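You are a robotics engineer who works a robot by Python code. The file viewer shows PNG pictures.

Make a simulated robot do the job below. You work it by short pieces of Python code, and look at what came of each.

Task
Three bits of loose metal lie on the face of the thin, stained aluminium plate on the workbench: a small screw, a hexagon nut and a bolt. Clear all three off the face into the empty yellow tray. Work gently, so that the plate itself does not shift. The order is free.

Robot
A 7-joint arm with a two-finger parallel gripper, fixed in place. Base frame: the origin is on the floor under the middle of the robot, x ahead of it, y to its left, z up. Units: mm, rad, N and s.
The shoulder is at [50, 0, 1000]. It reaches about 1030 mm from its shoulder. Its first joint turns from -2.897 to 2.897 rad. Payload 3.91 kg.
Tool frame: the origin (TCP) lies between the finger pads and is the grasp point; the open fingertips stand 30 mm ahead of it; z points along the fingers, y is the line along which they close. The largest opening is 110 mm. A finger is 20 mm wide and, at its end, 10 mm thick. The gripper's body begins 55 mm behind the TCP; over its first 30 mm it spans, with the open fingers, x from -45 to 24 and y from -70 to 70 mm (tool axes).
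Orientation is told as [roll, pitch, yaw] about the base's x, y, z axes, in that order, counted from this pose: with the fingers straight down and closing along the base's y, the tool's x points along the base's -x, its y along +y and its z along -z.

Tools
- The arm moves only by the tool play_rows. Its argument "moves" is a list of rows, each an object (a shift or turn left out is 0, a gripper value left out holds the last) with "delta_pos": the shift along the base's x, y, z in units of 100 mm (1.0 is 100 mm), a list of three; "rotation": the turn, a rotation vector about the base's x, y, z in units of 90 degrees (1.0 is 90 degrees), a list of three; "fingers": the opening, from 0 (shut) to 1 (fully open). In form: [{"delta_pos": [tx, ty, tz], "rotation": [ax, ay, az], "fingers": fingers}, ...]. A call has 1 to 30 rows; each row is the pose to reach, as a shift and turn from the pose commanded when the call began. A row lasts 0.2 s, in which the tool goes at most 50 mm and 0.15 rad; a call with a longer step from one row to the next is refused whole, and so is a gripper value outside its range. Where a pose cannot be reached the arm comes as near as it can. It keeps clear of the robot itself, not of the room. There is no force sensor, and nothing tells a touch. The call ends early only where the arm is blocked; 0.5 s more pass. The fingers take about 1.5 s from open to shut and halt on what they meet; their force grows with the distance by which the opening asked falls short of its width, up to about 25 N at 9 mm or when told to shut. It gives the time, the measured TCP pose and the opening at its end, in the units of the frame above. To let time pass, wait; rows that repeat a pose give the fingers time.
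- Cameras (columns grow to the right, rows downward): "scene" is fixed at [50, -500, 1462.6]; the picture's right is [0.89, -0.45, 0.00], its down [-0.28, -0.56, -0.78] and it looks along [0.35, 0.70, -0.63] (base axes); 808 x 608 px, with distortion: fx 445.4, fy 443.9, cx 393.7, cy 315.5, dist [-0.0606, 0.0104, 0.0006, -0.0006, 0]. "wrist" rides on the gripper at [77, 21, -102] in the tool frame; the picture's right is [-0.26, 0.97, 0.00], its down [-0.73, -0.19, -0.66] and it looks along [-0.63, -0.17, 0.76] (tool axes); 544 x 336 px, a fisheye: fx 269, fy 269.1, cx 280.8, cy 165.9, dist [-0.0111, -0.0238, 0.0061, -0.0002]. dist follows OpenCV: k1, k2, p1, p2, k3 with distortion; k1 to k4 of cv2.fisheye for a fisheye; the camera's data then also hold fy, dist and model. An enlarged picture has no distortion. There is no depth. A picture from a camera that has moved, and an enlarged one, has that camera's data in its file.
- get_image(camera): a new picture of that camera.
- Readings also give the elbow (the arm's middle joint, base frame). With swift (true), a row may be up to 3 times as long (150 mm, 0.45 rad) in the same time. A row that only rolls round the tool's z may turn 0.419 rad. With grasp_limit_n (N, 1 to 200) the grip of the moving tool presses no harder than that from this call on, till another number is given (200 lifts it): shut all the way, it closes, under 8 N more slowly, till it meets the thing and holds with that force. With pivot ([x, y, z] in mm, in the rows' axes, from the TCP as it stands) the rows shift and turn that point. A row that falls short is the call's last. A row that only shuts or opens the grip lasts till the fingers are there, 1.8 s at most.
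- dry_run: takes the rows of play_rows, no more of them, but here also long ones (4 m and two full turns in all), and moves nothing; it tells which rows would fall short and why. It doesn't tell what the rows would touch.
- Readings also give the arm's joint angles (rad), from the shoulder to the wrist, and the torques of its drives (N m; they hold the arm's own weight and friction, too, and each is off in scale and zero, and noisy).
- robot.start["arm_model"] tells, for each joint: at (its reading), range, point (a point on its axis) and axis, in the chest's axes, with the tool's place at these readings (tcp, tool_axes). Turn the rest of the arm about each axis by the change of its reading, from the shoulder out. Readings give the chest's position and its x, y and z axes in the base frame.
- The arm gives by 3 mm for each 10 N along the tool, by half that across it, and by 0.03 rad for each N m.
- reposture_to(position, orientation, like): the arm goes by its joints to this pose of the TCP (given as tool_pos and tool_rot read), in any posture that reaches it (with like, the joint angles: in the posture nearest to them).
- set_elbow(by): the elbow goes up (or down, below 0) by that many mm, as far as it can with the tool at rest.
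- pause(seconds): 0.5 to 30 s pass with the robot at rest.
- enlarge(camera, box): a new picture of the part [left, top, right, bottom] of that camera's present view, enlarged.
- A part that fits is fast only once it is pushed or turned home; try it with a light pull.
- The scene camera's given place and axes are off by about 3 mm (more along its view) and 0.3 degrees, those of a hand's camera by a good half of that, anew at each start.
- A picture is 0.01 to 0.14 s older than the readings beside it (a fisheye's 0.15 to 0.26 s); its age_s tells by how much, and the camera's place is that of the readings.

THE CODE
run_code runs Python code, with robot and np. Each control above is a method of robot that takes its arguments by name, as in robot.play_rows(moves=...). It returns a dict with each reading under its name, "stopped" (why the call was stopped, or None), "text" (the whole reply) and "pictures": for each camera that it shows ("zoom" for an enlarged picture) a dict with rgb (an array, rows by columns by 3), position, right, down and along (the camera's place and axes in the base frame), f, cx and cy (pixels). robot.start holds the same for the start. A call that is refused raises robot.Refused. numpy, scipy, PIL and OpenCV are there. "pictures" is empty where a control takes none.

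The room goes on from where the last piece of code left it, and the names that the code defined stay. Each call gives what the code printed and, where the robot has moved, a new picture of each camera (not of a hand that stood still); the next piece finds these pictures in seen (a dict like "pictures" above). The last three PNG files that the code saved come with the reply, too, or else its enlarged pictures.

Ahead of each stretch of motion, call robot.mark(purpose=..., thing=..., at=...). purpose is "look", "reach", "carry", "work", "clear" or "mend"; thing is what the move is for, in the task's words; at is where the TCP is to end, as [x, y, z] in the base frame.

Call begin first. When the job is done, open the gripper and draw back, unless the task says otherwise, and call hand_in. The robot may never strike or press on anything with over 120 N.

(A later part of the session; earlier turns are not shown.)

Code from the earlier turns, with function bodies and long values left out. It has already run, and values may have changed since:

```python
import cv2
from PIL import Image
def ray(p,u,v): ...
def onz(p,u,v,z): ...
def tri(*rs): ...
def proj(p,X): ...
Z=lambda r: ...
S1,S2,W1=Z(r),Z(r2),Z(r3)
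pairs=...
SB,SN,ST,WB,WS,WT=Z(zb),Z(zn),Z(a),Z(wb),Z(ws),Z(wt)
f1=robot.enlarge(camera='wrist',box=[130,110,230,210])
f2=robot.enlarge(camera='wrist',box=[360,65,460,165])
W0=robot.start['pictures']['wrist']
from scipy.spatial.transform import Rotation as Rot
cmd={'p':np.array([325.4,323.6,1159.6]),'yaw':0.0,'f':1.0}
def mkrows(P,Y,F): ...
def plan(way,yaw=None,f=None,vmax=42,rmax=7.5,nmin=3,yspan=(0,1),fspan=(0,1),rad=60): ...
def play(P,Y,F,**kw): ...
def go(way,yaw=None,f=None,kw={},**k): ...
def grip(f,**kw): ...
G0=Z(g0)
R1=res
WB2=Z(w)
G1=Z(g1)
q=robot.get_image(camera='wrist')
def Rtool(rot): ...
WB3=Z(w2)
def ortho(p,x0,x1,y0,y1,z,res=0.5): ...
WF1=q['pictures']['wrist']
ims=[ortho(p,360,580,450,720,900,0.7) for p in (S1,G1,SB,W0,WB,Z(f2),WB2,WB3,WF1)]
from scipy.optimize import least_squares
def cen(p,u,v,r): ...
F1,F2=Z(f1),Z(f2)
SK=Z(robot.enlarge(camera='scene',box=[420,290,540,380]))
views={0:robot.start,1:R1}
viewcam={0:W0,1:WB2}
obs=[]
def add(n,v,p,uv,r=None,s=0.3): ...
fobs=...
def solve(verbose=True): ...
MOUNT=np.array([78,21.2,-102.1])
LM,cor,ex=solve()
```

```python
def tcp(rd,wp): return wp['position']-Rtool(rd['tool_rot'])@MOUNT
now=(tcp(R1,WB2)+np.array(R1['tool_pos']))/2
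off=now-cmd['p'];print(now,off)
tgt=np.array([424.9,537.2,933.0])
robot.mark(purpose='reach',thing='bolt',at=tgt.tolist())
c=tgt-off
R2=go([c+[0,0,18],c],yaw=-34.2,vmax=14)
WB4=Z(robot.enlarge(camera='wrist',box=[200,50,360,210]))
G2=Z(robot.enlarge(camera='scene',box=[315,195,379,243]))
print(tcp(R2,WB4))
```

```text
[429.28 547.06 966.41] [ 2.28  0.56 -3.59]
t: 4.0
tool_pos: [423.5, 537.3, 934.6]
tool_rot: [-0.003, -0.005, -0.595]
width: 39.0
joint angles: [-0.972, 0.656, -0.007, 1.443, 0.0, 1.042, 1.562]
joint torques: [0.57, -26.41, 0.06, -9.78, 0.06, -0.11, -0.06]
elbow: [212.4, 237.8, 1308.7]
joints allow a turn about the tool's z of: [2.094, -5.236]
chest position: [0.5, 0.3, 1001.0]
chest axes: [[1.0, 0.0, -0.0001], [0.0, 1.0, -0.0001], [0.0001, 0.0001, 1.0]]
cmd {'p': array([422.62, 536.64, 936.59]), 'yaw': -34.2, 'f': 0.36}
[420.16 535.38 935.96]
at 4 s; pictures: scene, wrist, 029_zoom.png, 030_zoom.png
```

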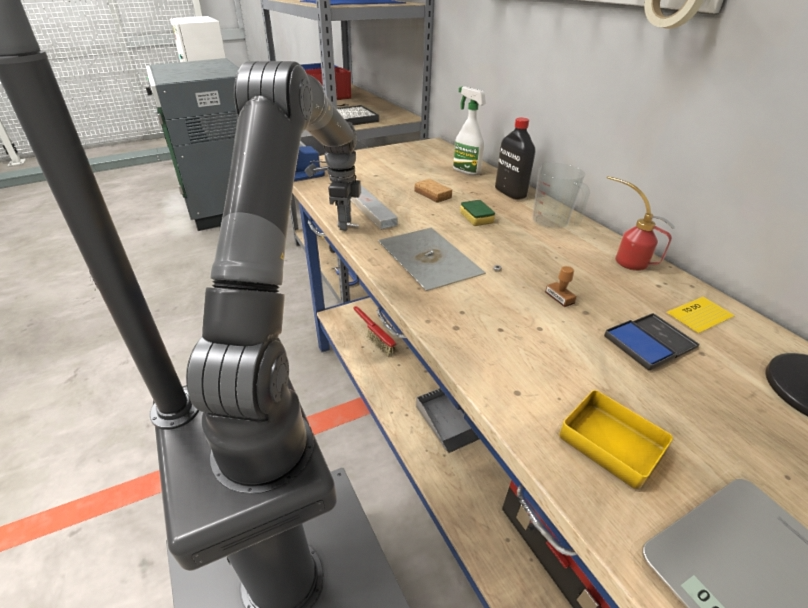

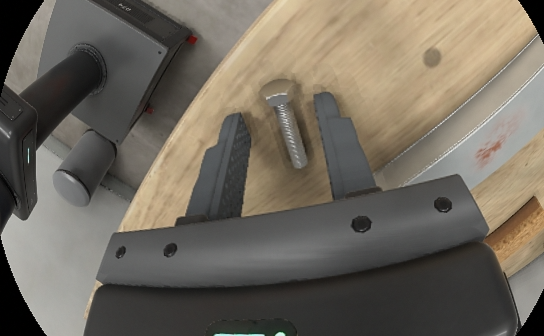

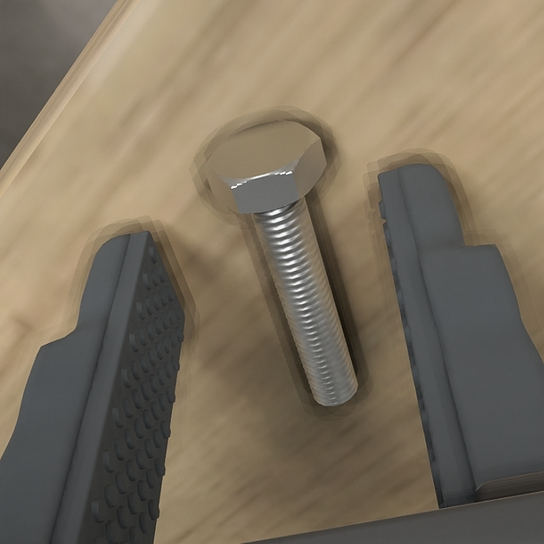

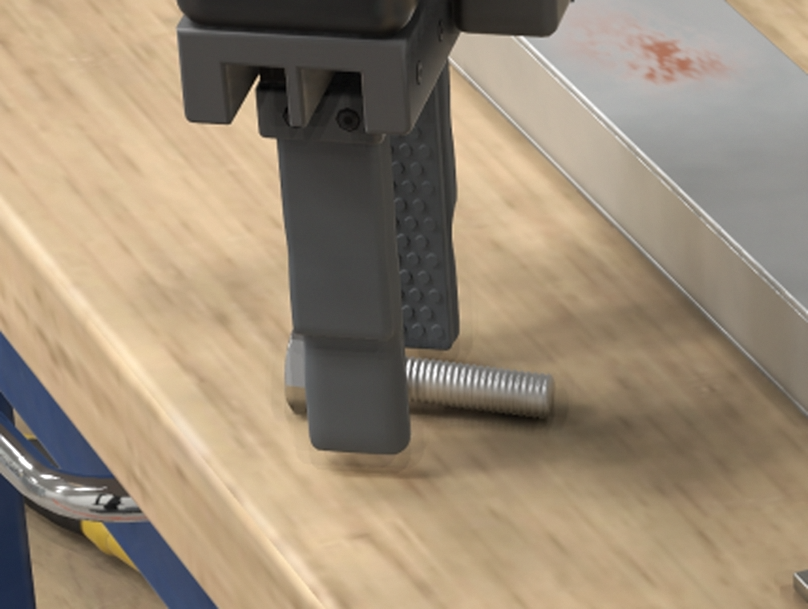

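```python
WB5=Z(robot.enlarge(camera='wrist',box=[370,10,530,190]))
print({a:b for a,b in WB4.items() if a!='rgb'})
Rt=Rtool(R2['tool_rot']);print(Rt.T@(WB4['position']-R2['tool_pos']), Rt.T@WB4['right']*1000,Rt.T@WB4['along']*1000)
am=robot.start['arm_model']
def fk(qs):
    T=np.array(am['tcp'],float);A=np.array(am['tool_axes']).T
    for i in range(6,-1,-1):
        Rj=Rot.from_rotvec(np.array(am['axis'][i])*(qs[i]-am['at'][i]));p=np.array(am['point'][i])
        T=p+Rj.apply(T-p);A=Rj.as_matrix()@A
    return T+[0,0,1000]
for rd in (robot.start,R1,R2): print(fk(rd['joint angles']),rd['tool_pos'],rd['joint angles'])
print(proj(WB5,LM['K1']))
```

```text
{'position': array([ 367.2,  597.2, 1037.6]), 'right': array([0.76, 0.66, 0.  ]), 'down': array([ 0.49, -0.57,  0.66]), 'along': array([ 0.43, -0.5 , -0.75]), 'f': 825.0, 'cx': 274.7, 'cy': 398.5, 'age_s': 0.203}
[  79.68   17.74 -103.45] [-258.61  965.96   -2.  ] [-632.71 -167.93  756.08]
[ 325.52  323.36 1159.93] [325.4, 323.3, 1159.5] [-0.853, -0.03, 0.012, 1.84, 0.0, 1.332, 0.866]
[429.22 547.68 967.54] [429.9, 547.2, 966.0] [-0.972, 0.658, -0.009, 1.356, 0.002, 1.129, 1.569]
[421.3  537.23 936.48] [423.5, 537.3, 934.6] [-0.972, 0.656, -0.007, 1.443, 0.0, 1.042, 1.562]
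[[190.8  399.03]]
at 4 s; pictures: 032_zoom.png
```

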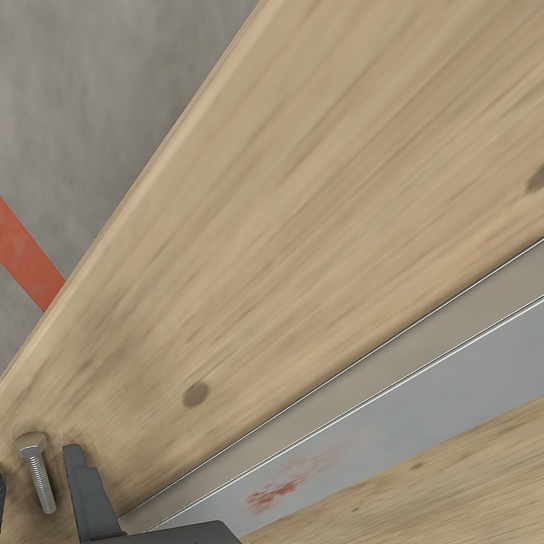

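```python
Rc_nom=np.array([[-0.2588,0.9659,0],[0,0,0],[-0.6327,-0.1695,0.7556]]);Rc_nom[1]=np.cross(Rc_nom[2],Rc_nom[0]);Rc_nom=Rot.from_matrix(Rc_nom.T).as_matrix()
M0=np.array([77.3,20.7,-102.])
views={0:robot.start,1:R1,2:R2};viewcam={0:W0,1:WB2,2:WB4}
vcmd={0:None,1:np.array([427,546.5,970]),2:cmd['p'].copy()}
add('K1',2,WB5,(195,394),20)
add('btip',2,WB4,(335,391),s=.5);add('bhead',2,WB4,(265,157),s=.6)
fobs+=[(2,'s',G2,(452,349),-1,1)]
def camax(p): return Rot.from_matrix(np.stack([p['right'],p['down'],p['along']],1)).as_matrix()
def solve(verbose=True,show=None):
    names=sorted({o[0] for o in obs}); vs=sorted(views); nv=len(vs)
    def loc(o):
        oo,d=ray(o[2],*o[3]); return (oo,d) if o[1]=='s' else (None,camax(o[2]).T@d)
    rays=[loc(o) for o in obs]; frays=[loc(o) for o in fobs]
    X0=[]
    for n in names:
        rs=[ray(o[2],*o[3]) for o in obs if o[0]==n]
        X0.append(tri(*rs)[0] if len(rs)>1 else rs[0][0]+rs[0][1]*(900-rs[0][0][2])/rs[0][1][2])
    Tp={};Rp={}
    for v in vs:
        Ra=Rtool(views[v]['tool_rot']);Rb=camax(viewcam[v])@Rc_nom.T
        Rp[v]=Rot.from_matrix([Ra,Rb]).mean().as_matrix()
        L=[np.array(views[v]['tool_pos']),viewcam[v]['position']-Rb@M0,fk(views[v]['joint angles'])]
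        Tp[v]=np.mean(L,0)
    unpack=lambda x:(x[:6],x[6:12],x[12:17],x[17:17+6*nv].reshape(nv,6),x[17+6*nv:].reshape(-1,3))
    def mk(x):
        sc_,wm,ex,vp,X=unpack(x)
        TP={v:(Tp[v]+vp[i,:3],Rot.from_rotvec(vp[i,3:]/1000).as_matrix()@Rp[v]) for i,v in enumerate(vs)}
        Rm=Rot.from_rotvec(wm[3:]/1000).as_matrix()@Rc_nom; Rs=Rot.from_rotvec(sc_[3:]/1000).as_matrix()
        def cor(v,o,d):
            if v=='s': return o+sc_[:3],Rs@d
            T,R=TP[v]; return T+R@(M0+wm[:3]),R@Rm@d
        return cor,TP,(M0+wm[:3],Rm)
    def pe(X,o,d):
        a=np.array([d[1]*.1-d[2]*.9,d[2]*.3-d[0]*.1,d[0]*.9-d[1]*.3]);a/=np.linalg.norm(a)
        b=np.array([d[1]*a[2]-d[2]*a[1],d[2]*a[0]-d[0]*a[2],d[0]*a[1]-d[1]*a[0]])
        return np.array([(X-o)@a,(X-o)@b])
    def fun(x,det=False):
        sc_,wm,ex,vp,X=unpack(x);cor,TP,_=mk(x);out=[];dd=[]
        for o,(oo,d) in zip(obs,rays):
            e=pe(X[names.index(o[0])],*cor(o[1],oo,d));out+=list(e/o[4]);dd.append((o[0],o[1],e/o[4]))
        for o,(oo,d) in zip(fobs,frays):
            T,R=TP[o[0]]
            c=np.array([o[4]*(10+ex[2]),o[5]*(views[o[0]]['width']/2+ex[3]),30+ex[4]])
            ee=pe(T+R@c,*cor(o[1],oo,d));out+=list(ee/0.4);dd.append(('finger%d'%o[0],o[1],ee/0.4))
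        for n,Xi in zip(names,X):
            if n[0]=='K': out.append((Xi[2]-ex[0])/0.1)
            if n[0]=='P': out.append((Xi[2]-ex[0]-ex[1])/0.1)
        out+=list(sc_[:3]/3)+list(sc_[3:]/4)+list(wm[:3]/1.7)+list(wm[3:]/2.5)+[(ex[1]-3)/0.6,ex[2]/0.5,(ex[3]-1)/1,ex[4]/0.3]
        out+=list((vp[:,:3]/0.9).ravel())+list((vp[:,3:]/1.5).ravel())
        return dd if det else np.array(out)
    x0=np.r_[np.zeros(12),900,3,0,1,0,np.zeros(6*nv),np.ravel(X0)]
    s=least_squares(fun,x0,loss='soft_l1',f_scale=2)
    sc_,wm,ex,vp,X=unpack(s.x); C=np.sqrt(np.diag(np.linalg.inv(s.jac.T@s.jac)))
    cor,TP,mount=mk(s.x)
    if verbose:
        print('cost',s.cost,len(s.fun)-len(x0));print('scene',sc_,'wrist',wm,'ex',ex,'sd',C[12:17])
        for v in vs: print(v,TP[v][0],'prior',Tp[v],'cmd',vcmd[v],'rpy',np.degrees(Rot.from_matrix(TP[v][1]@np.diag([-1,1,-1.])).as_euler('xyz')))
        for n,Xi in zip(names,X):
            if show is None or n in show: print(n,Xi)
        print([(a,b,c) for a,b,c in fun(s.x,True) if np.linalg.norm(c)>2])
    return dict(zip(names,X)),cor,ex,TP,mount
LM,cor,ex,TP,mount=solve()
T,R=TP[2];print([R.T@(LM[k]-T) for k in('bhead','btip')])
```

```text
cost 20.194653956164903 62
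scene [ 0.02 -0.53  2.37  3.48 -2.02  1.12] wrist [-1.95 -0.74  1.64 -0.51 -1.21  1.25] ex [900.31   2.82  -0.12   1.35  -0.02] sd [0.75 0.38 0.15 0.26 0.3 ]
0 [ 325.67  323.74 1159.26] prior [ 325.08  323.76 1159.43] cmd None rpy [-0.01 -0.01 -0.02]
1 [429.2  547.59 966.98] prior [429.16 547.47 966.85] cmd [427.  546.5 970. ] rpy [ -0.09  -0.3  -34.68]
2 [420.95 536.92 935.54] prior [421.59 536.97 935.7 ] cmd [422.62 536.64 936.59] rpy [ -0.11  -0.28 -34.09]
K1 [458.79 624.41 900.29]
K2 [445.46 393.44 900.32]
K3 [459.28 194.85 900.31]
K4 [419.09  86.24 900.32]
K5 [458.24  43.41 900.3 ]
Ktube [502.4  483.36 900.33]
Pfl [627.36 427.8  903.13]
Pfr [626.2  178.62 903.13]
Pnl [467.68 427.59 903.14]
Pnr [467.37 178.64 903.13]
TA [ 456.99 -246.22  936.47]
TB [ 549.5  -219.1   934.28]
TC [ 586.46 -339.3   932.28]
TD [ 493.52 -365.58  934.47]
bhead [406.09 550.94 908.98]
btip [452.22 519.55 905.26]
head [557.   305.63 907.49]
nut [661.04 181.67 905.94]
tip [537.01 304.35 906.07]
[('bhead', 's', array([ 2.21, -0.79]))]
[array([20.29,  3.33, 26.45]), array([-35.49,   3.2 ,  30.45])]
at 4 s; pictures: none, as the robot has not moved
```

```python
d=R@np.array([-1.5,3.0,0])+[0,0,-3.0]
p0=cmd['p'].copy()
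robot.mark(purpose='reach',thing='bolt',at=(T+d).tolist())
R3=play([p0+d*.6,p0+d,p0+d,p0+d],[cmd['yaw']]*4,[0.30,0.24,0.2,0.0],grasp_limit_n=18)
WB6=Z(robot.enlarge(camera='wrist',box=[200,50,360,210]))
G3=Z(robot.enlarge(camera='scene',box=[315,195,379,243]))
```

```text
t: 6.1
tool_pos: [424.7, 538.9, 932.5]
tool_rot: [-0.004, -0.001, -0.597]
width: 8.6
joint angles: [-0.967, 0.668, -0.007, 1.431, 0.002, 1.045, 1.557]
joint torques: [0.48, -26.14, 0.07, -10.37, 0.04, 0.04, -0.03]
elbow: [215.0, 237.7, 1303.5]
joints allow a turn about the tool's z of: [2.094, -5.236]
chest position: [0.5, 0.3, 1001.0]
chest axes: [[1.0, 0.0, -0.0001], [0.0, 1.0, -0.0001], [0.0001, 0.0001, 1.0]]
cmd {'p': array([425.54, 538.28, 933.6 ]), 'yaw': -34.2, 'f': 0.0}
at 6 s; pictures: scene, wrist, 034_zoom.png, 035_zoom.png
```

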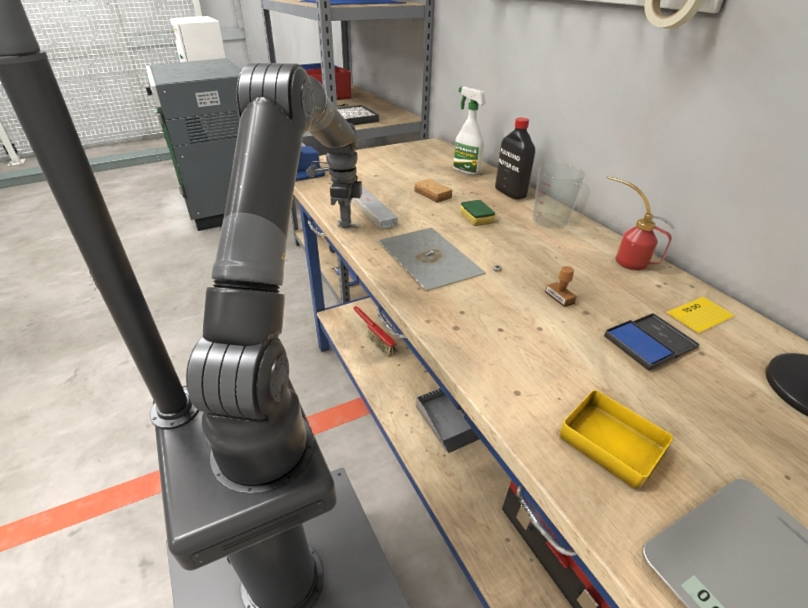

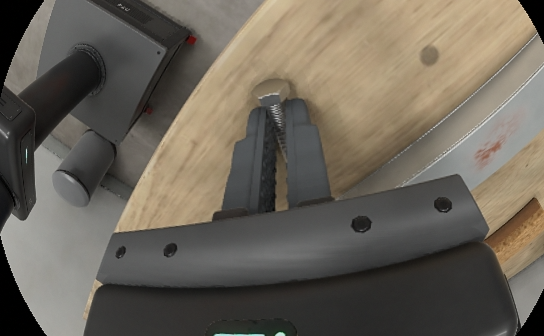

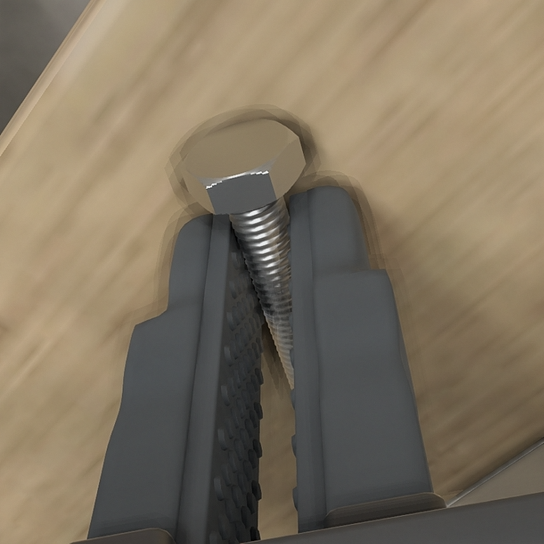

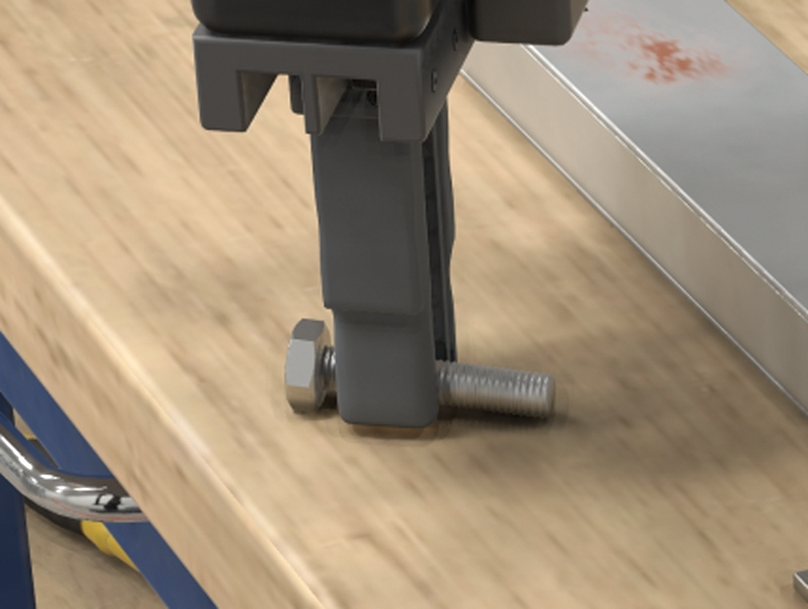

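```python
TC=np.mean([LM[k] for k in('TA','TB','TC','TD')],0); ul=(LM['TC']+LM['TD']-LM['TA']-LM['TB']);ul[2]=0;ul/=np.linalg.norm(ul)
pb=TC+22*ul; pb[2]=939
print(TC,ul,pb)
robot.mark(purpose='carry',thing='bolt',at=pb.tolist())
p0=cmd['p'].copy()
P,Y,F=plan([[p0[0],p0[1],1030],[pb[0],pb[1],1030],pb+[0,0,6]],vmax=47,rad=70)
print(len(P))
P=np.vstack([P,pb+[0,0,2],pb]);Y=np.r_[Y,Y[-2:]];F=np.r_[F,F[-2:]]
print(len(P),P[:5],P[-7:])
```

```text
[ 521.62 -292.55  934.38] [ 0.29 -0.96  0.  ] [ 528.07 -313.58  939.  ]
24
26 [[ 425.54  538.28  942.73]
 [ 425.57  538.04  968.74]
 [ 426.89  527.13 1005.53]
 [ 431.48  488.99 1028.25]
 [ 437.06  442.6  1030.  ]] [[ 520.98 -254.68 1029.59]
 [ 526.06 -296.87 1014.47]
 [ 528.   -313.03  980.13]
 [ 528.07 -313.58  954.13]
 [ 528.07 -313.58  945.  ]
 [ 528.07 -313.58  941.  ]
 [ 528.07 -313.58  939.  ]]
at 6 s; pictures: none, as the robot has not moved
```

```python
R4=play(P,Y,F)
WT2=Z(robot.enlarge(camera='wrist',box=[170,20,400,220]))
G4=Z(robot.enlarge(camera='scene',box=[540,370,700,500]))
```

```text
t: 11.6
tool_pos: [528.3, -311.0, 939.6]
tool_rot: [-0.003, 0.0, -0.594]
width: 0.2
joint angles: [0.22, 0.518, -0.469, 1.744, 0.276, 0.946, -0.204]
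joint torques: [0.86, -22.03, -2.84, -8.95, -0.08, -0.05, -0.06]
elbow: [276.1, -68.2, 1347.3]
joints allow a turn about the tool's z of: [3.84, -3.84]
chest position: [0.5, 0.2, 1001.0]
chest axes: [[1.0, 0.0, -0.0001], [0.0, 1.0, 0.0], [0.0001, 0.0, 1.0]]
cmd {'p': array([ 528.07, -313.58,  939.  ]), 'yaw': -34.2, 'f': 0.0}
at 12 s; pictures: scene, wrist, 038_zoom.png, 039_zoom.png
```

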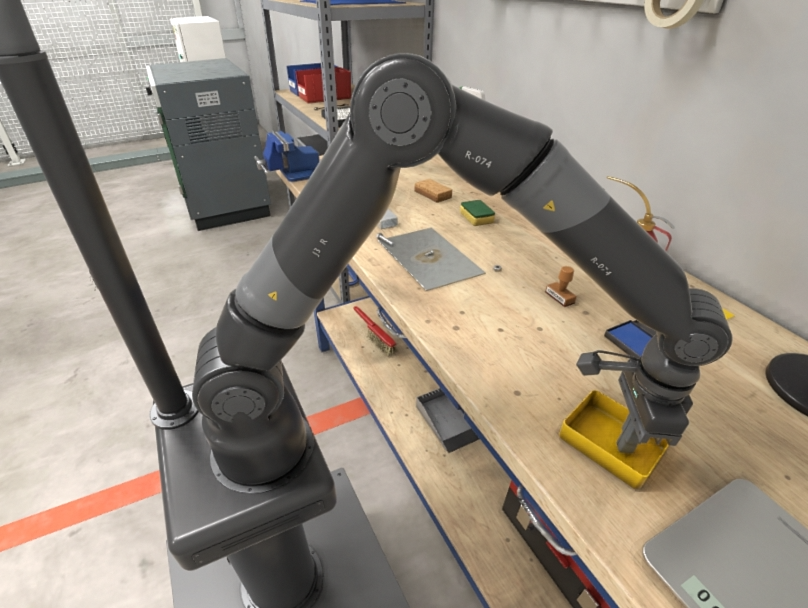

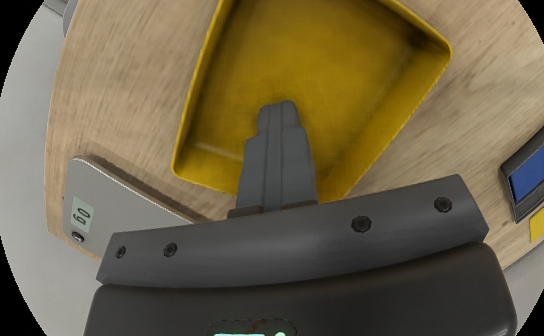

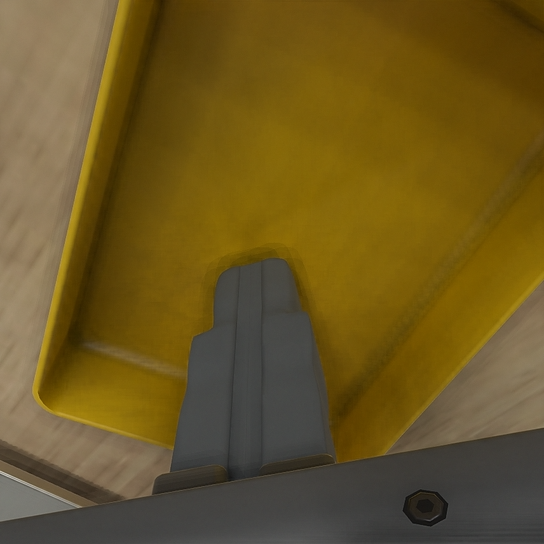

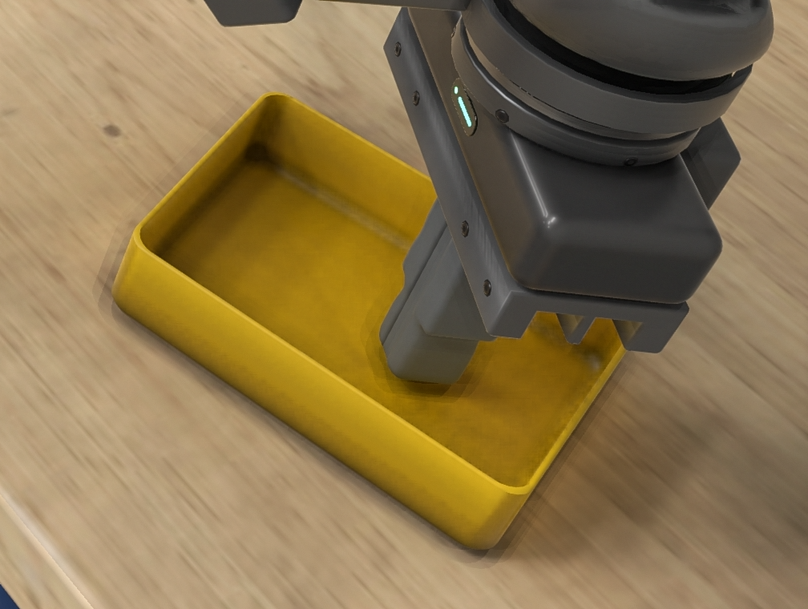

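```python
S1b=Z(robot.enlarge(camera='scene',box=[320,190,520,310]))
SB2=Z(robot.enlarge(camera='scene',box=[356,216,420,264]))
df=np.abs(S1b['rgb'].astype(float)-S1['rgb']).mean(2)
Image.fromarray(np.clip(df*5,0,255).astype('uint8')).save('diff.png')
Image.fromarray(S1b['rgb']).save('s1b.png');Image.fromarray(SB2['rgb']).save('sb2.png')
```

```text
at 12 s; pictures: diff.png, s1b.png, sb2.png
```

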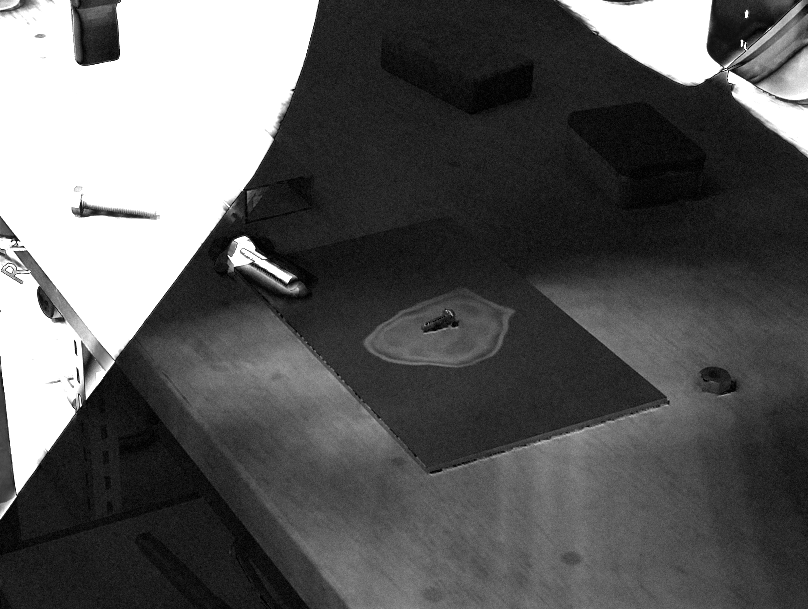

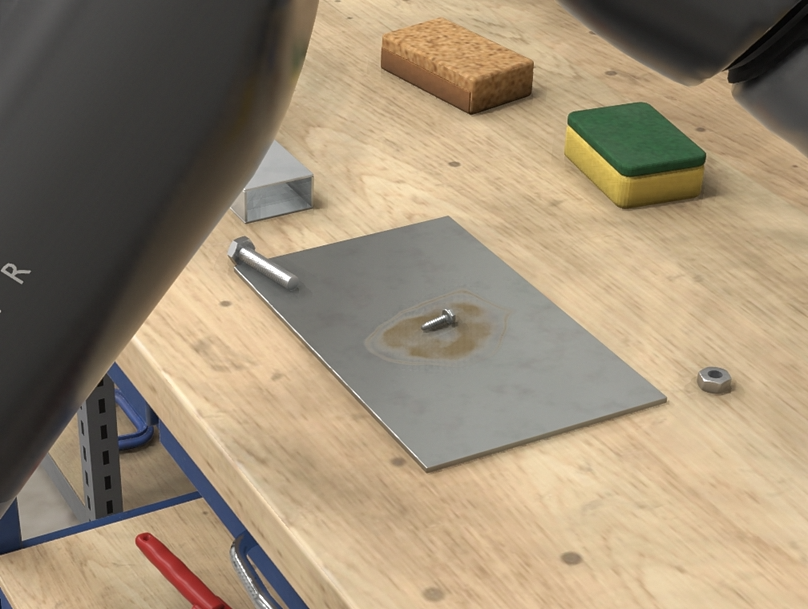

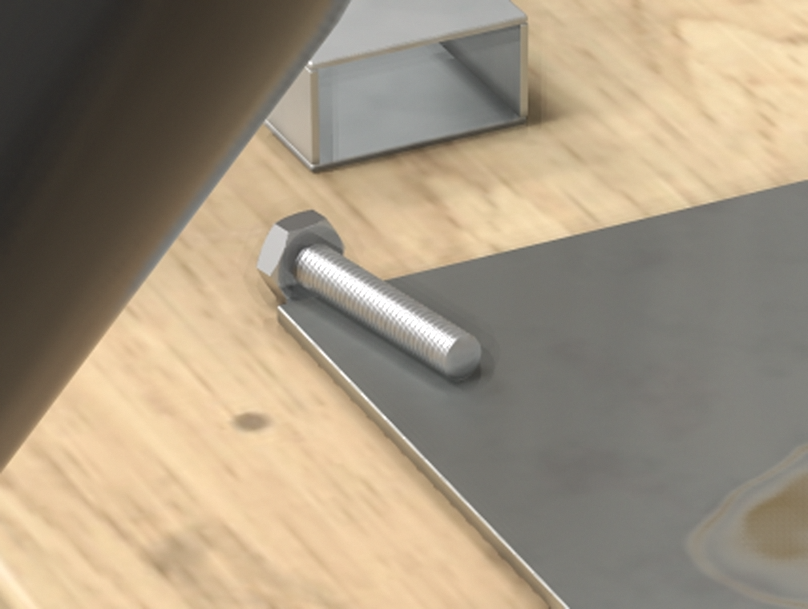

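```python
FT=Z(robot.enlarge(camera='wrist',box=[248,90,308,150]))
FS=Z(robot.enlarge(camera='scene',box=[600,420,660,465]))
def sray(p,u,v): return cor('s',*ray(p,u,v))
def son(p,u,v,z):
    o,d=sray(p,u,v);return o+d*(z-o[2])/d[2]
print('tip',son(SB2,463,356,908.1))
for z in (908.6,910,911.6): print(z,'neck',son(SB2,313,263,z),'head',son(SB2,298,252,z))
print('corner',son(SB2,279,307,903.1),LM['Pnl'])
```

```text
tip [488.89 385.62 908.1 ]
908.6 neck [477.98 432.99 908.6 ] head [477.21 438.61 908.6 ]
910 neck [476.91 430.64 910.  ] head [476.14 436.24 910.  ]
911.6 neck [475.68 427.96 911.6 ] head [474.91 433.54 911.6 ]
corner [468.05 428.47 903.1 ] [467.68 427.59 903.14]
at 12 s; pictures: 043_zoom.png, 044_zoom.png
```

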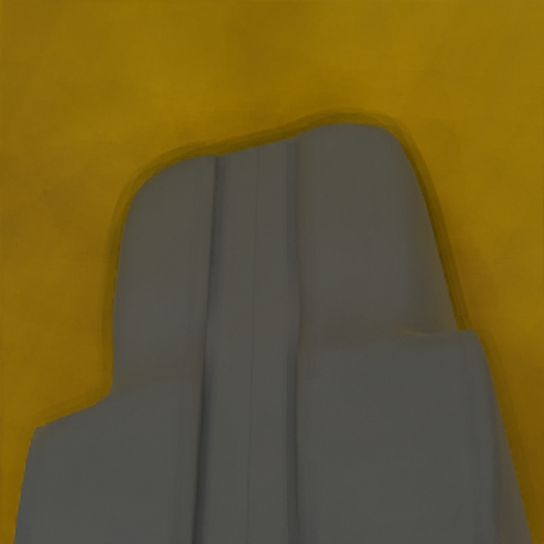

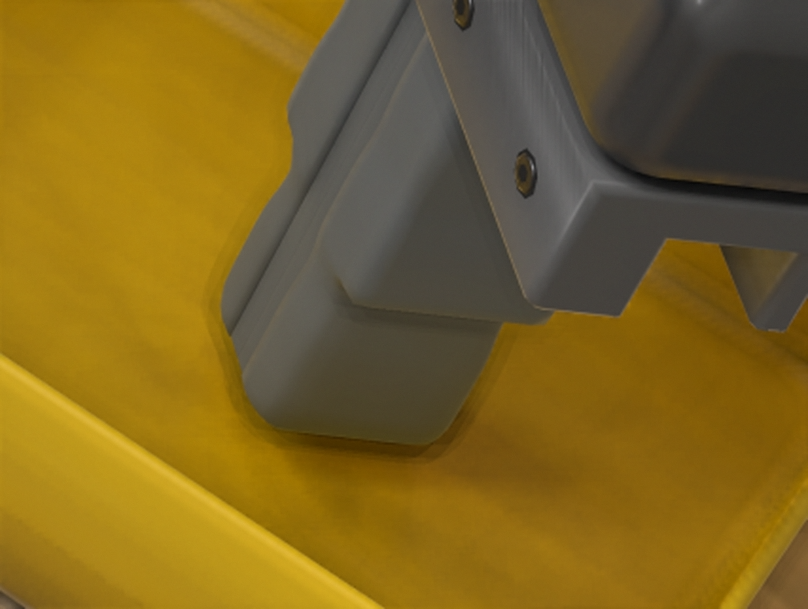

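```python
views[3]=R4;viewcam[3]=WT2;vcmd[3]=cmd['p'].copy()
hv=np.array([482,415.5,962])
robot.mark(purpose='mend',thing='bolt',at=hv.tolist())
p0=cmd['p'].copy()
P,Y,F=plan([[p0[0],p0[1],1015],[hv[0],hv[1],1015],hv+[0,0,3]],yaw=-77,f=0.32,vmax=47,rad=60,yspan=(.1,.92),fspan=(.15,.6))
P=np.vstack([P,hv]);Y=np.r_[Y,Y[-1:]];F=np.r_[F,F[-1:]]
print(robot.dry_run(moves=mkrows(P,Y,F))['text'],len(P))
R5=play(P,Y,F)
W5=Z(robot.enlarge(camera='wrist',box=[200,40,360,200]))
G5=Z(robot.enlarge(camera='scene',box=[350,200,430,260]))
```

```text
every row is in reach 22
t: 16.4
tool_pos: [479.7, 414.4, 960.8]
tool_rot: [0.0, -0.001, -1.341]
width: 34.2
joint angles: [-0.915, 0.52, -0.201, 1.623, 0.117, 1.012, 2.018]
joint torques: [-0.14, -23.42, -1.11, -9.59, 0.0, -0.12, 0.02]
elbow: [204.1, 186.6, 1345.7]
joints allow a turn about the tool's z of: [1.571, -5.934]
chest position: [0.5, 0.3, 1001.0]
chest axes: [[1.0, 0.0, -0.0001], [0.0, 1.0, -0.0001], [0.0001, 0.0001, 1.0]]
cmd {'p': array([482. , 415.5, 962. ]), 'yaw': -77.0, 'f': 0.32}
at 16 s; pictures: scene, wrist, 047_zoom.png, 048_zoom.png
```

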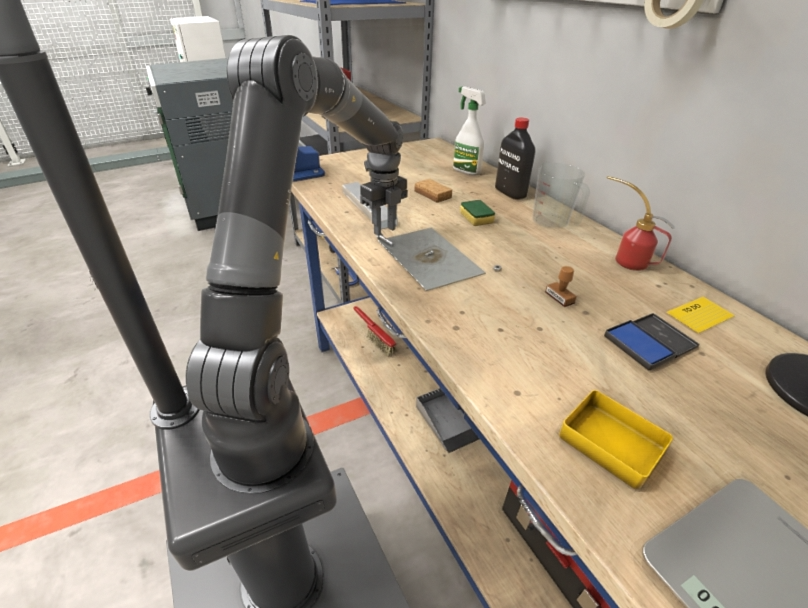

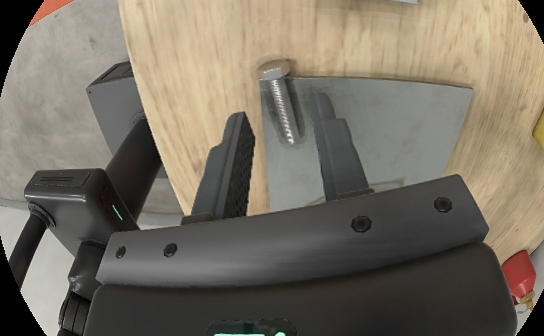

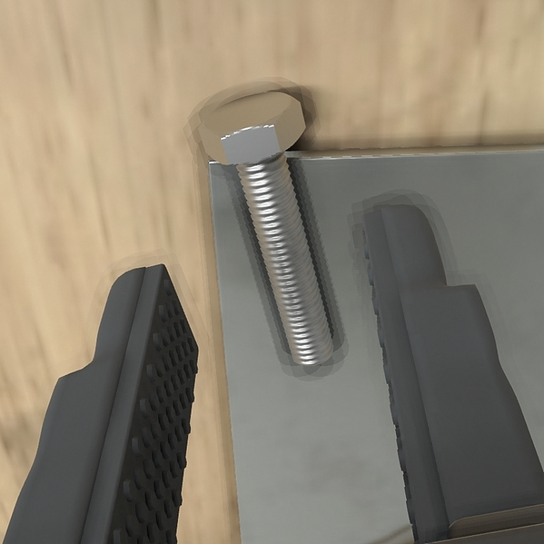

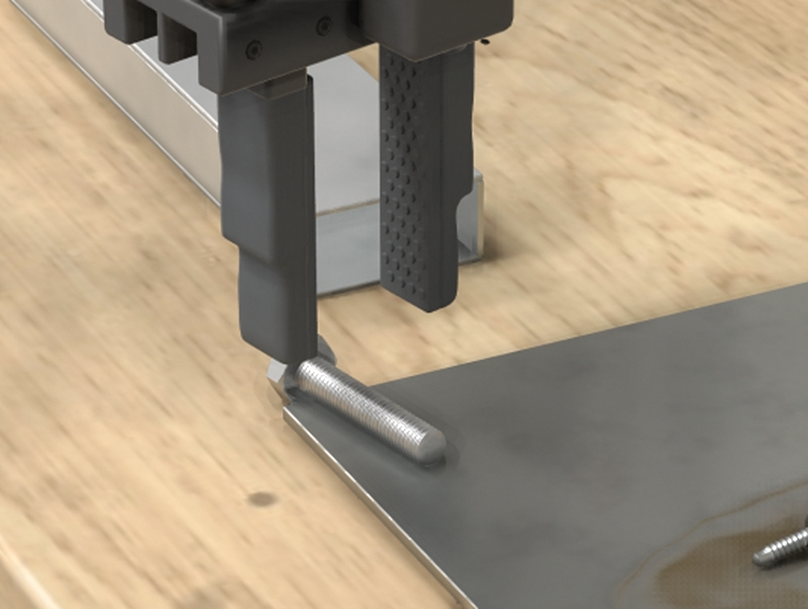

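```python
W5b=Z(robot.enlarge(camera='wrist',box=[440,60,500,120]))
W5c=Z(robot.enlarge(camera='wrist',box=[235,50,295,110]))
SC=Z(robot.enlarge(camera='scene',box=[405,215,465,275]))
```

```text
at 16 s; pictures: 050_zoom.png, 051_zoom.png, 052_zoom.png
```

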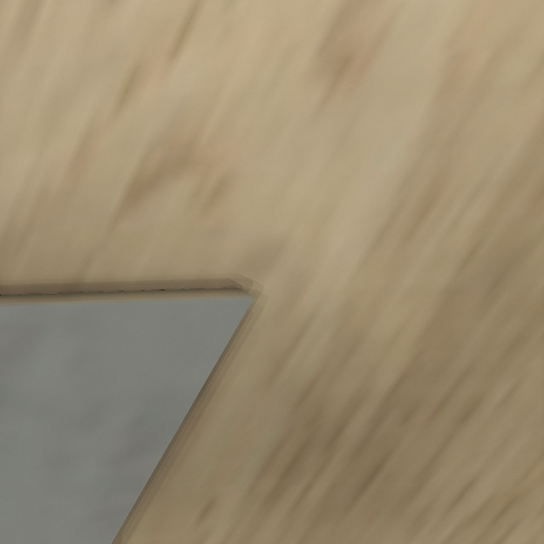

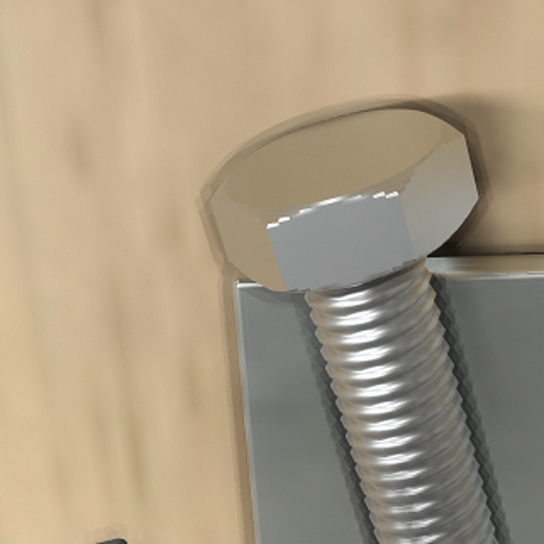

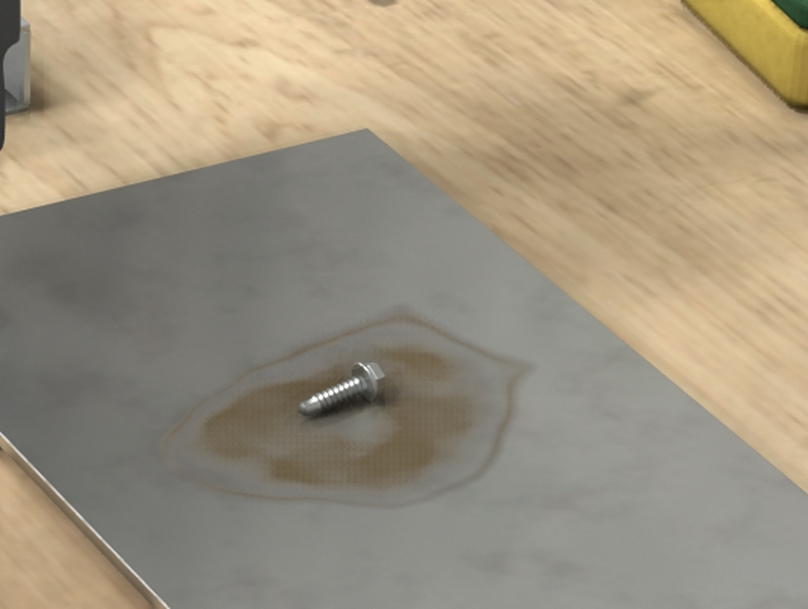

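```python
views[4]=R5;viewcam[4]=W5;vcmd[4]=cmd['p'].copy()
add('Pfl',4,W5b,(252,296),s=.3);add('Pnl',4,W5c,(236,283),s=.25);add('Pfl','s',SC,(367,128.5),s=.25);add('Pnl','s',G5,(284,407),s=.25)
add('b2tip','s',SB2,(463,356),s=.4);add('b2tip',4,W5,(312,351),s=.5)
add('b2head',4,W5c,(337,168),s=.5);add('b2head','s',SB2,(296,252),s=1.0)
fobs+=[(4,4,W5,(163,264),1,-1),(4,4,W5,(198,349),-1,-1),(4,'s',G5,(381,288),1,1),(4,'s',G5,(428,312),-1,1)]
LM,cor,ex,TP,mount=solve(show=['Pnl','Pfl','Pnr','Pfr','b2tip','b2head'])
T,R=TP[4];print([R.T@(LM[k]-T) for k in('b2head','b2tip')])
```

```text
cost 25.632351491423194 80
scene [-0.32 -0.3   3.16  2.43 -2.77  1.3 ] wrist [-2.27 -0.72  2.24  0.08 -1.85  0.91] ex [900.3    3.05  -0.23   1.13  -0.03] sd [0.65 0.32 0.13 0.19 0.3 ]
0 [ 325.44  323.94 1159.35] prior [ 325.08  323.76 1159.43] cmd None rpy [-0.01 -0.02 -0.01]
1 [429.16 547.52 966.91] prior [429.16 547.47 966.85] cmd [427.  546.5 970. ] rpy [ -0.09  -0.3  -34.68]
2 [421.   536.86 935.47] prior [421.59 536.97 935.7 ] cmd [422.62 536.64 936.59] rpy [ -0.12  -0.29 -34.09]
3 [ 528.02 -311.37  939.51] prior [ 528.02 -311.37  939.51] cmd [ 528.07 -313.58  939.  ] rpy [ -0.22  -0.04 -34.03]
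4 [480.58 415.39 960.8 ] prior [480.34 415.48 960.79] cmd [482.  415.5 962. ] rpy [ -0.04  -0.16 -76.83]
Pfl [626.9  427.95 903.35]
Pfr [626.42 178.83 903.34]
Pnl [467.76 427.9  903.37]
Pnr [467.55 178.82 903.34]
b2head [476.49 438.6  908.7 ]
b2tip [488.26 384.77 908.64]
[('bhead', 's', array([ 2.51, -0.8 ]))]
[array([23.67,  1.35, 52.03]), array([-31.43,   0.54,  52.25])]
at 16 s; pictures: none, as the robot has not moved
```

```python
d=R@np.array([0,1.0,0]);d[2]=934.3-T[2]
robot.mark(purpose='mend',thing='bolt',at=(T+d).tolist())
p0=cmd['p'].copy()
s=[.2,.55,.85,.97,1]
R6=play([p0+d*k for k in s],[-77.3,-77.7,-77.7,-77.7,-77.7],[.29,.26,.23,.21,.21])
W6=Z(robot.enlarge(camera='wrist',box=[200,40,360,200]))
W6b=Z(robot.enlarge(camera='wrist',box=[470,70,530,150]))
G6=Z(robot.enlarge(camera='scene',box=[356,216,420,264]))
```

```text
t: 17.9
tool_pos: [483.6, 415.2, 935.6]
tool_rot: [-0.001, -0.003, -1.355]
width: 23.3
joint angles: [-0.911, 0.552, -0.199, 1.644, 0.126, 0.96, 2.023]
joint torques: [0.16, -23.69, -1.04, -9.69, 0.05, 0.08, 0.01]
elbow: [210.5, 196.2, 1337.2]
joints allow a turn about the tool's z of: [1.571, -5.934]
chest position: [0.5, 0.3, 1001.0]
chest axes: [[1.0, 0.0, -0.0001], [0.0, 1.0, -0.0001], [0.0001, 0.0001, 1.0]]
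cmd {'p': array([482.97, 415.73, 935.5 ]), 'yaw': -77.7, 'f': 0.21}
at 18 s; pictures: scene, wrist, 054_zoom.png, 055_zoom.png, 056_zoom.png
```

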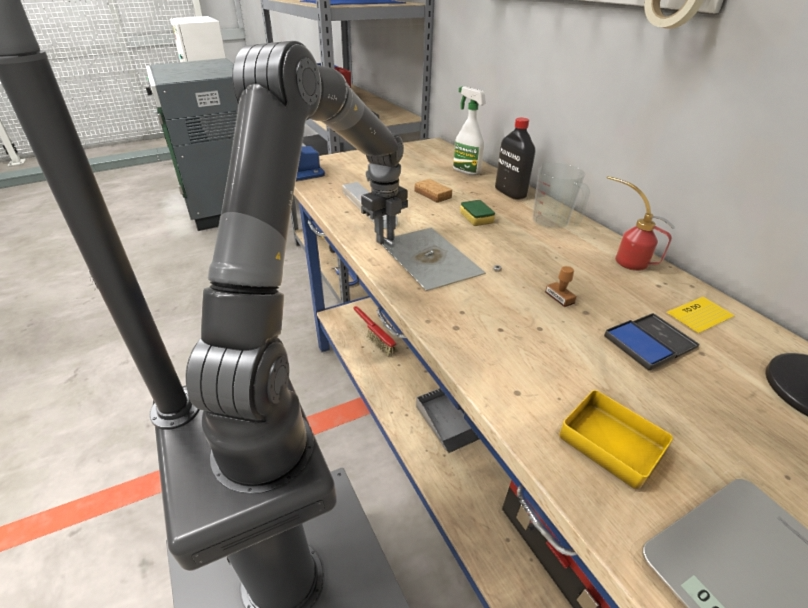

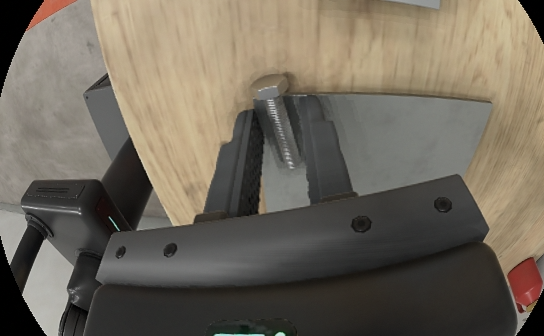

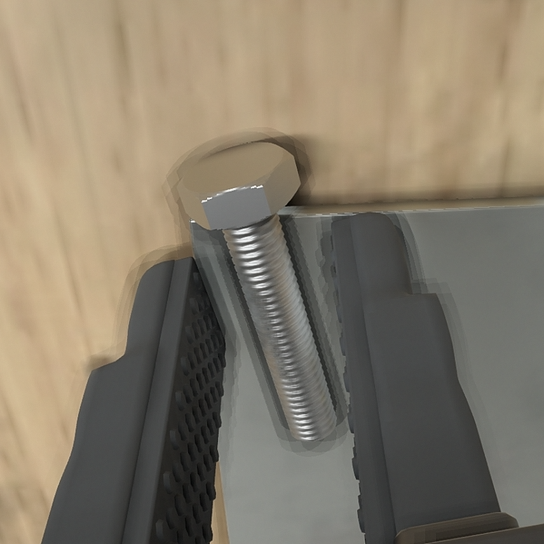

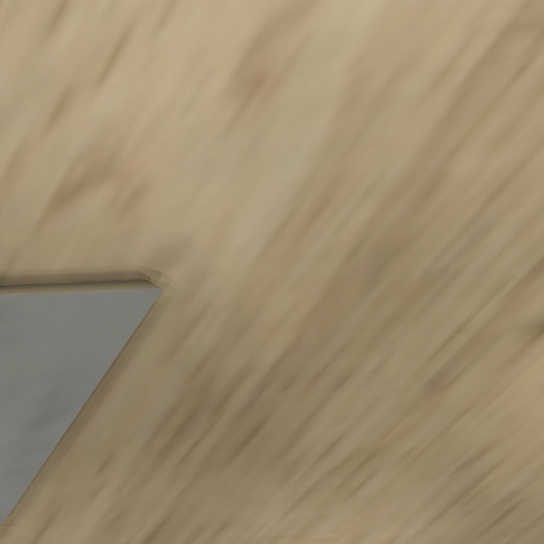

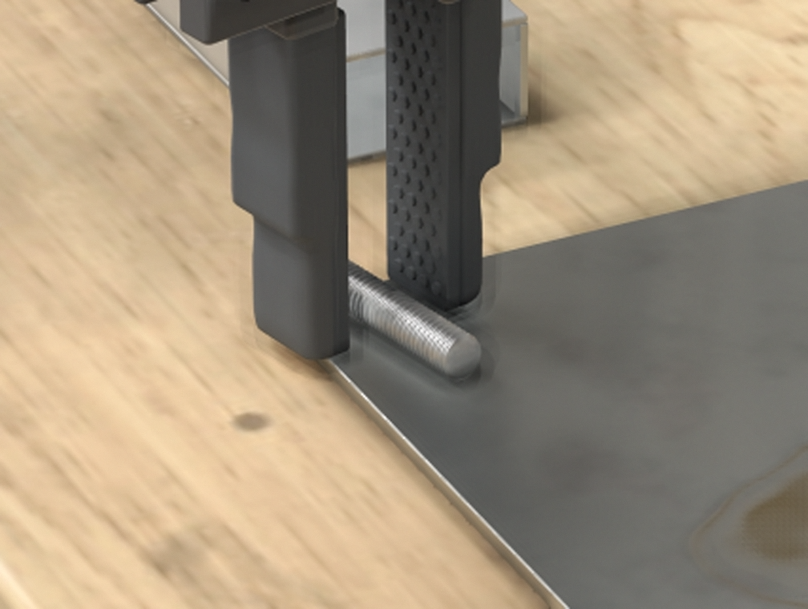

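```python
views[5]=R6;viewcam[5]=W6;vcmd[5]=cmd['p'].copy()
add('Pfl',5,W6b,(161,289),s=.3);add('Pnl',5,W6,(191,222),s=.3)
add('b2tip',5,W6,(311,424),s=.5);add('b2head',5,W6,(236,171),s=.5)
fobs+=[(5,'s',G6,(388,279),1,1),(5,'s',G6,(446,309),-1,1),(5,5,W6,(193,256),1,-1),(5,5,W6,(225,342),-1,-1)]
LM,cor,ex,TP,mount=solve(show=['Pnl','Pfl','b2tip','b2head'])
T,R=TP[5];print([R.T@(LM[k]-T) for k in('b2head','b2tip')])
G6z=Z(robot.enlarge(camera='scene',box=[376,228,400,250]))
```

```text
cost 30.9394880548038 96
scene [-0.38 -0.35  3.68  1.88 -3.32  1.49] wrist [-2.43 -0.76  2.54  0.43 -2.22  0.59] ex [900.37   3.05  -0.3    1.05  -0.03] sd [0.6  0.31 0.12 0.17 0.3 ]
0 [ 325.46  324.05 1159.46] prior [ 325.08  323.76 1159.43] cmd None rpy [-0.   -0.03 -0.01]
1 [429.3  547.53 966.94] prior [429.16 547.47 966.85] cmd [427.  546.5 970. ] rpy [ -0.09  -0.3  -34.68]
2 [421.19 536.87 935.5 ] prior [421.59 536.97 935.7 ] cmd [422.62 536.64 936.59] rpy [ -0.11  -0.29 -34.09]
3 [ 528.02 -311.37  939.51] prior [ 528.02 -311.37  939.51] cmd [ 528.07 -313.58  939.  ] rpy [ -0.22  -0.04 -34.03]
4 [480.89 415.62 960.97] prior [480.34 415.48 960.79] cmd [482.  415.5 962. ] rpy [ -0.02  -0.16 -76.82]
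5 [482.18 415.12 934.76] prior [482.82 415.49 935.15] cmd [482.97 415.73 935.5 ] rpy [ -0.06  -0.17 -77.58]
Pfl [627.29 428.15 903.42]
Pnl [468.02 427.92 903.44]
b2head [476.83 438.76 908.64]
b2tip [488.38 384.89 908.66]
[('bhead', 's', array([ 2.65, -0.8 ])), ('finger1', 's', array([-1.98,  0.77])), ('finger5', 's', array([-0.18,  2.07]))]
[array([24.31, -0.11, 26.05]), array([-30.78,  -0.42,  26.19])]
at 18 s; pictures: 058_zoom.png
```

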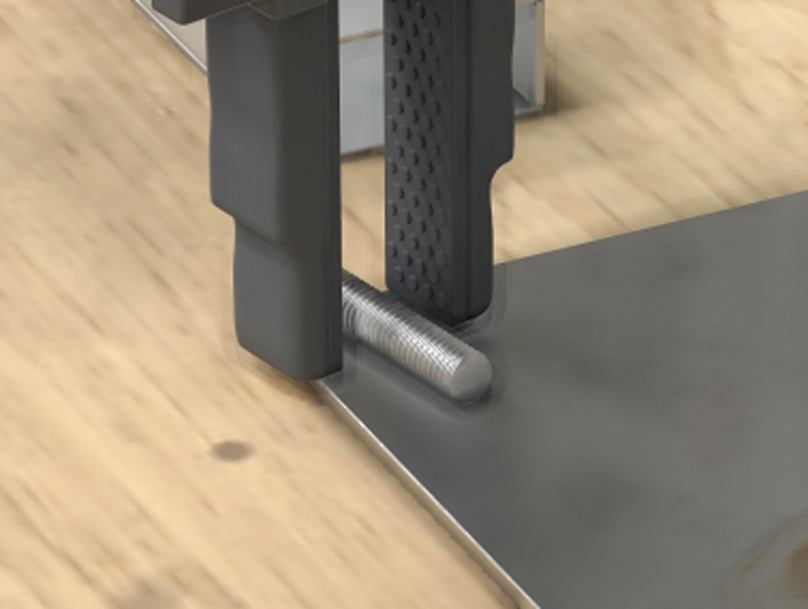

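```python
robot.mark(purpose='mend',thing='bolt',at=[482.2,415.1,934.1])
p1=cmd['p']+[0,0,-0.7]
R7=play([p1,p1],[cmd['yaw']]*2,[0.16,0.0],grasp_limit_n=25)
W7=Z(robot.enlarge(camera='wrist',box=[230,60,330,160]))
if R7['width']>6:
    robot.mark(purpose='mend',thing='bolt',at=[482.2,415.1,959])
    R8=go([p1+[0,0,25]],vmax=10)
    W8=Z(robot.enlarge(camera='wrist',box=[230,60,330,160]))
    G8=Z(robot.enlarge(camera='scene',box=[356,210,420,258]))
```

```text
t: 19.0
tool_pos: [483.4, 415.8, 933.8]
tool_rot: [-0.001, -0.003, -1.355]
width: 8.6
joint angles: [-0.911, 0.552, -0.199, 1.646, 0.126, 0.96, 2.021]
joint torques: [0.42, -22.91, -1.16, -9.59, 0.03, -0.07, -0.02]
elbow: [211.2, 195.4, 1338.2]
joints allow a turn about the tool's z of: [1.571, -5.934]
chest position: [0.4, 0.3, 1001.0]
chest axes: [[1.0, 0.0, 0.0], [0.0, 1.0, -0.0001], [0.0, 0.0001, 1.0]]
cmd {'p': array([482.97, 415.73, 934.8 ]), 'yaw': -77.7, 'f': 0.0}
t: 20.1
tool_pos: [482.0, 415.9, 960.0]
tool_rot: [-0.001, -0.003, -1.355]
width: 8.6
joint angles: [-0.915, 0.522, -0.204, 1.623, 0.119, 1.011, 2.028]
joint torques: [-0.01, -22.9, -1.26, -10.09, -0.07, 0.02, 0.02]
elbow: [204.5, 187.1, 1345.1]
joints allow a turn about the tool's z of: [1.571, -5.934]
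chest position: [0.4, 0.3, 1001.0]
chest axes: [[1.0, 0.0, 0.0], [0.0, 1.0, -0.0001], [0.0, 0.0001, 1.0]]
cmd {'p': array([482.97, 415.73, 959.8 ]), 'yaw': -77.7, 'f': 0.0}
at 20 s; pictures: scene, wrist, 060_zoom.png, 062_zoom.png, 063_zoom.png
```

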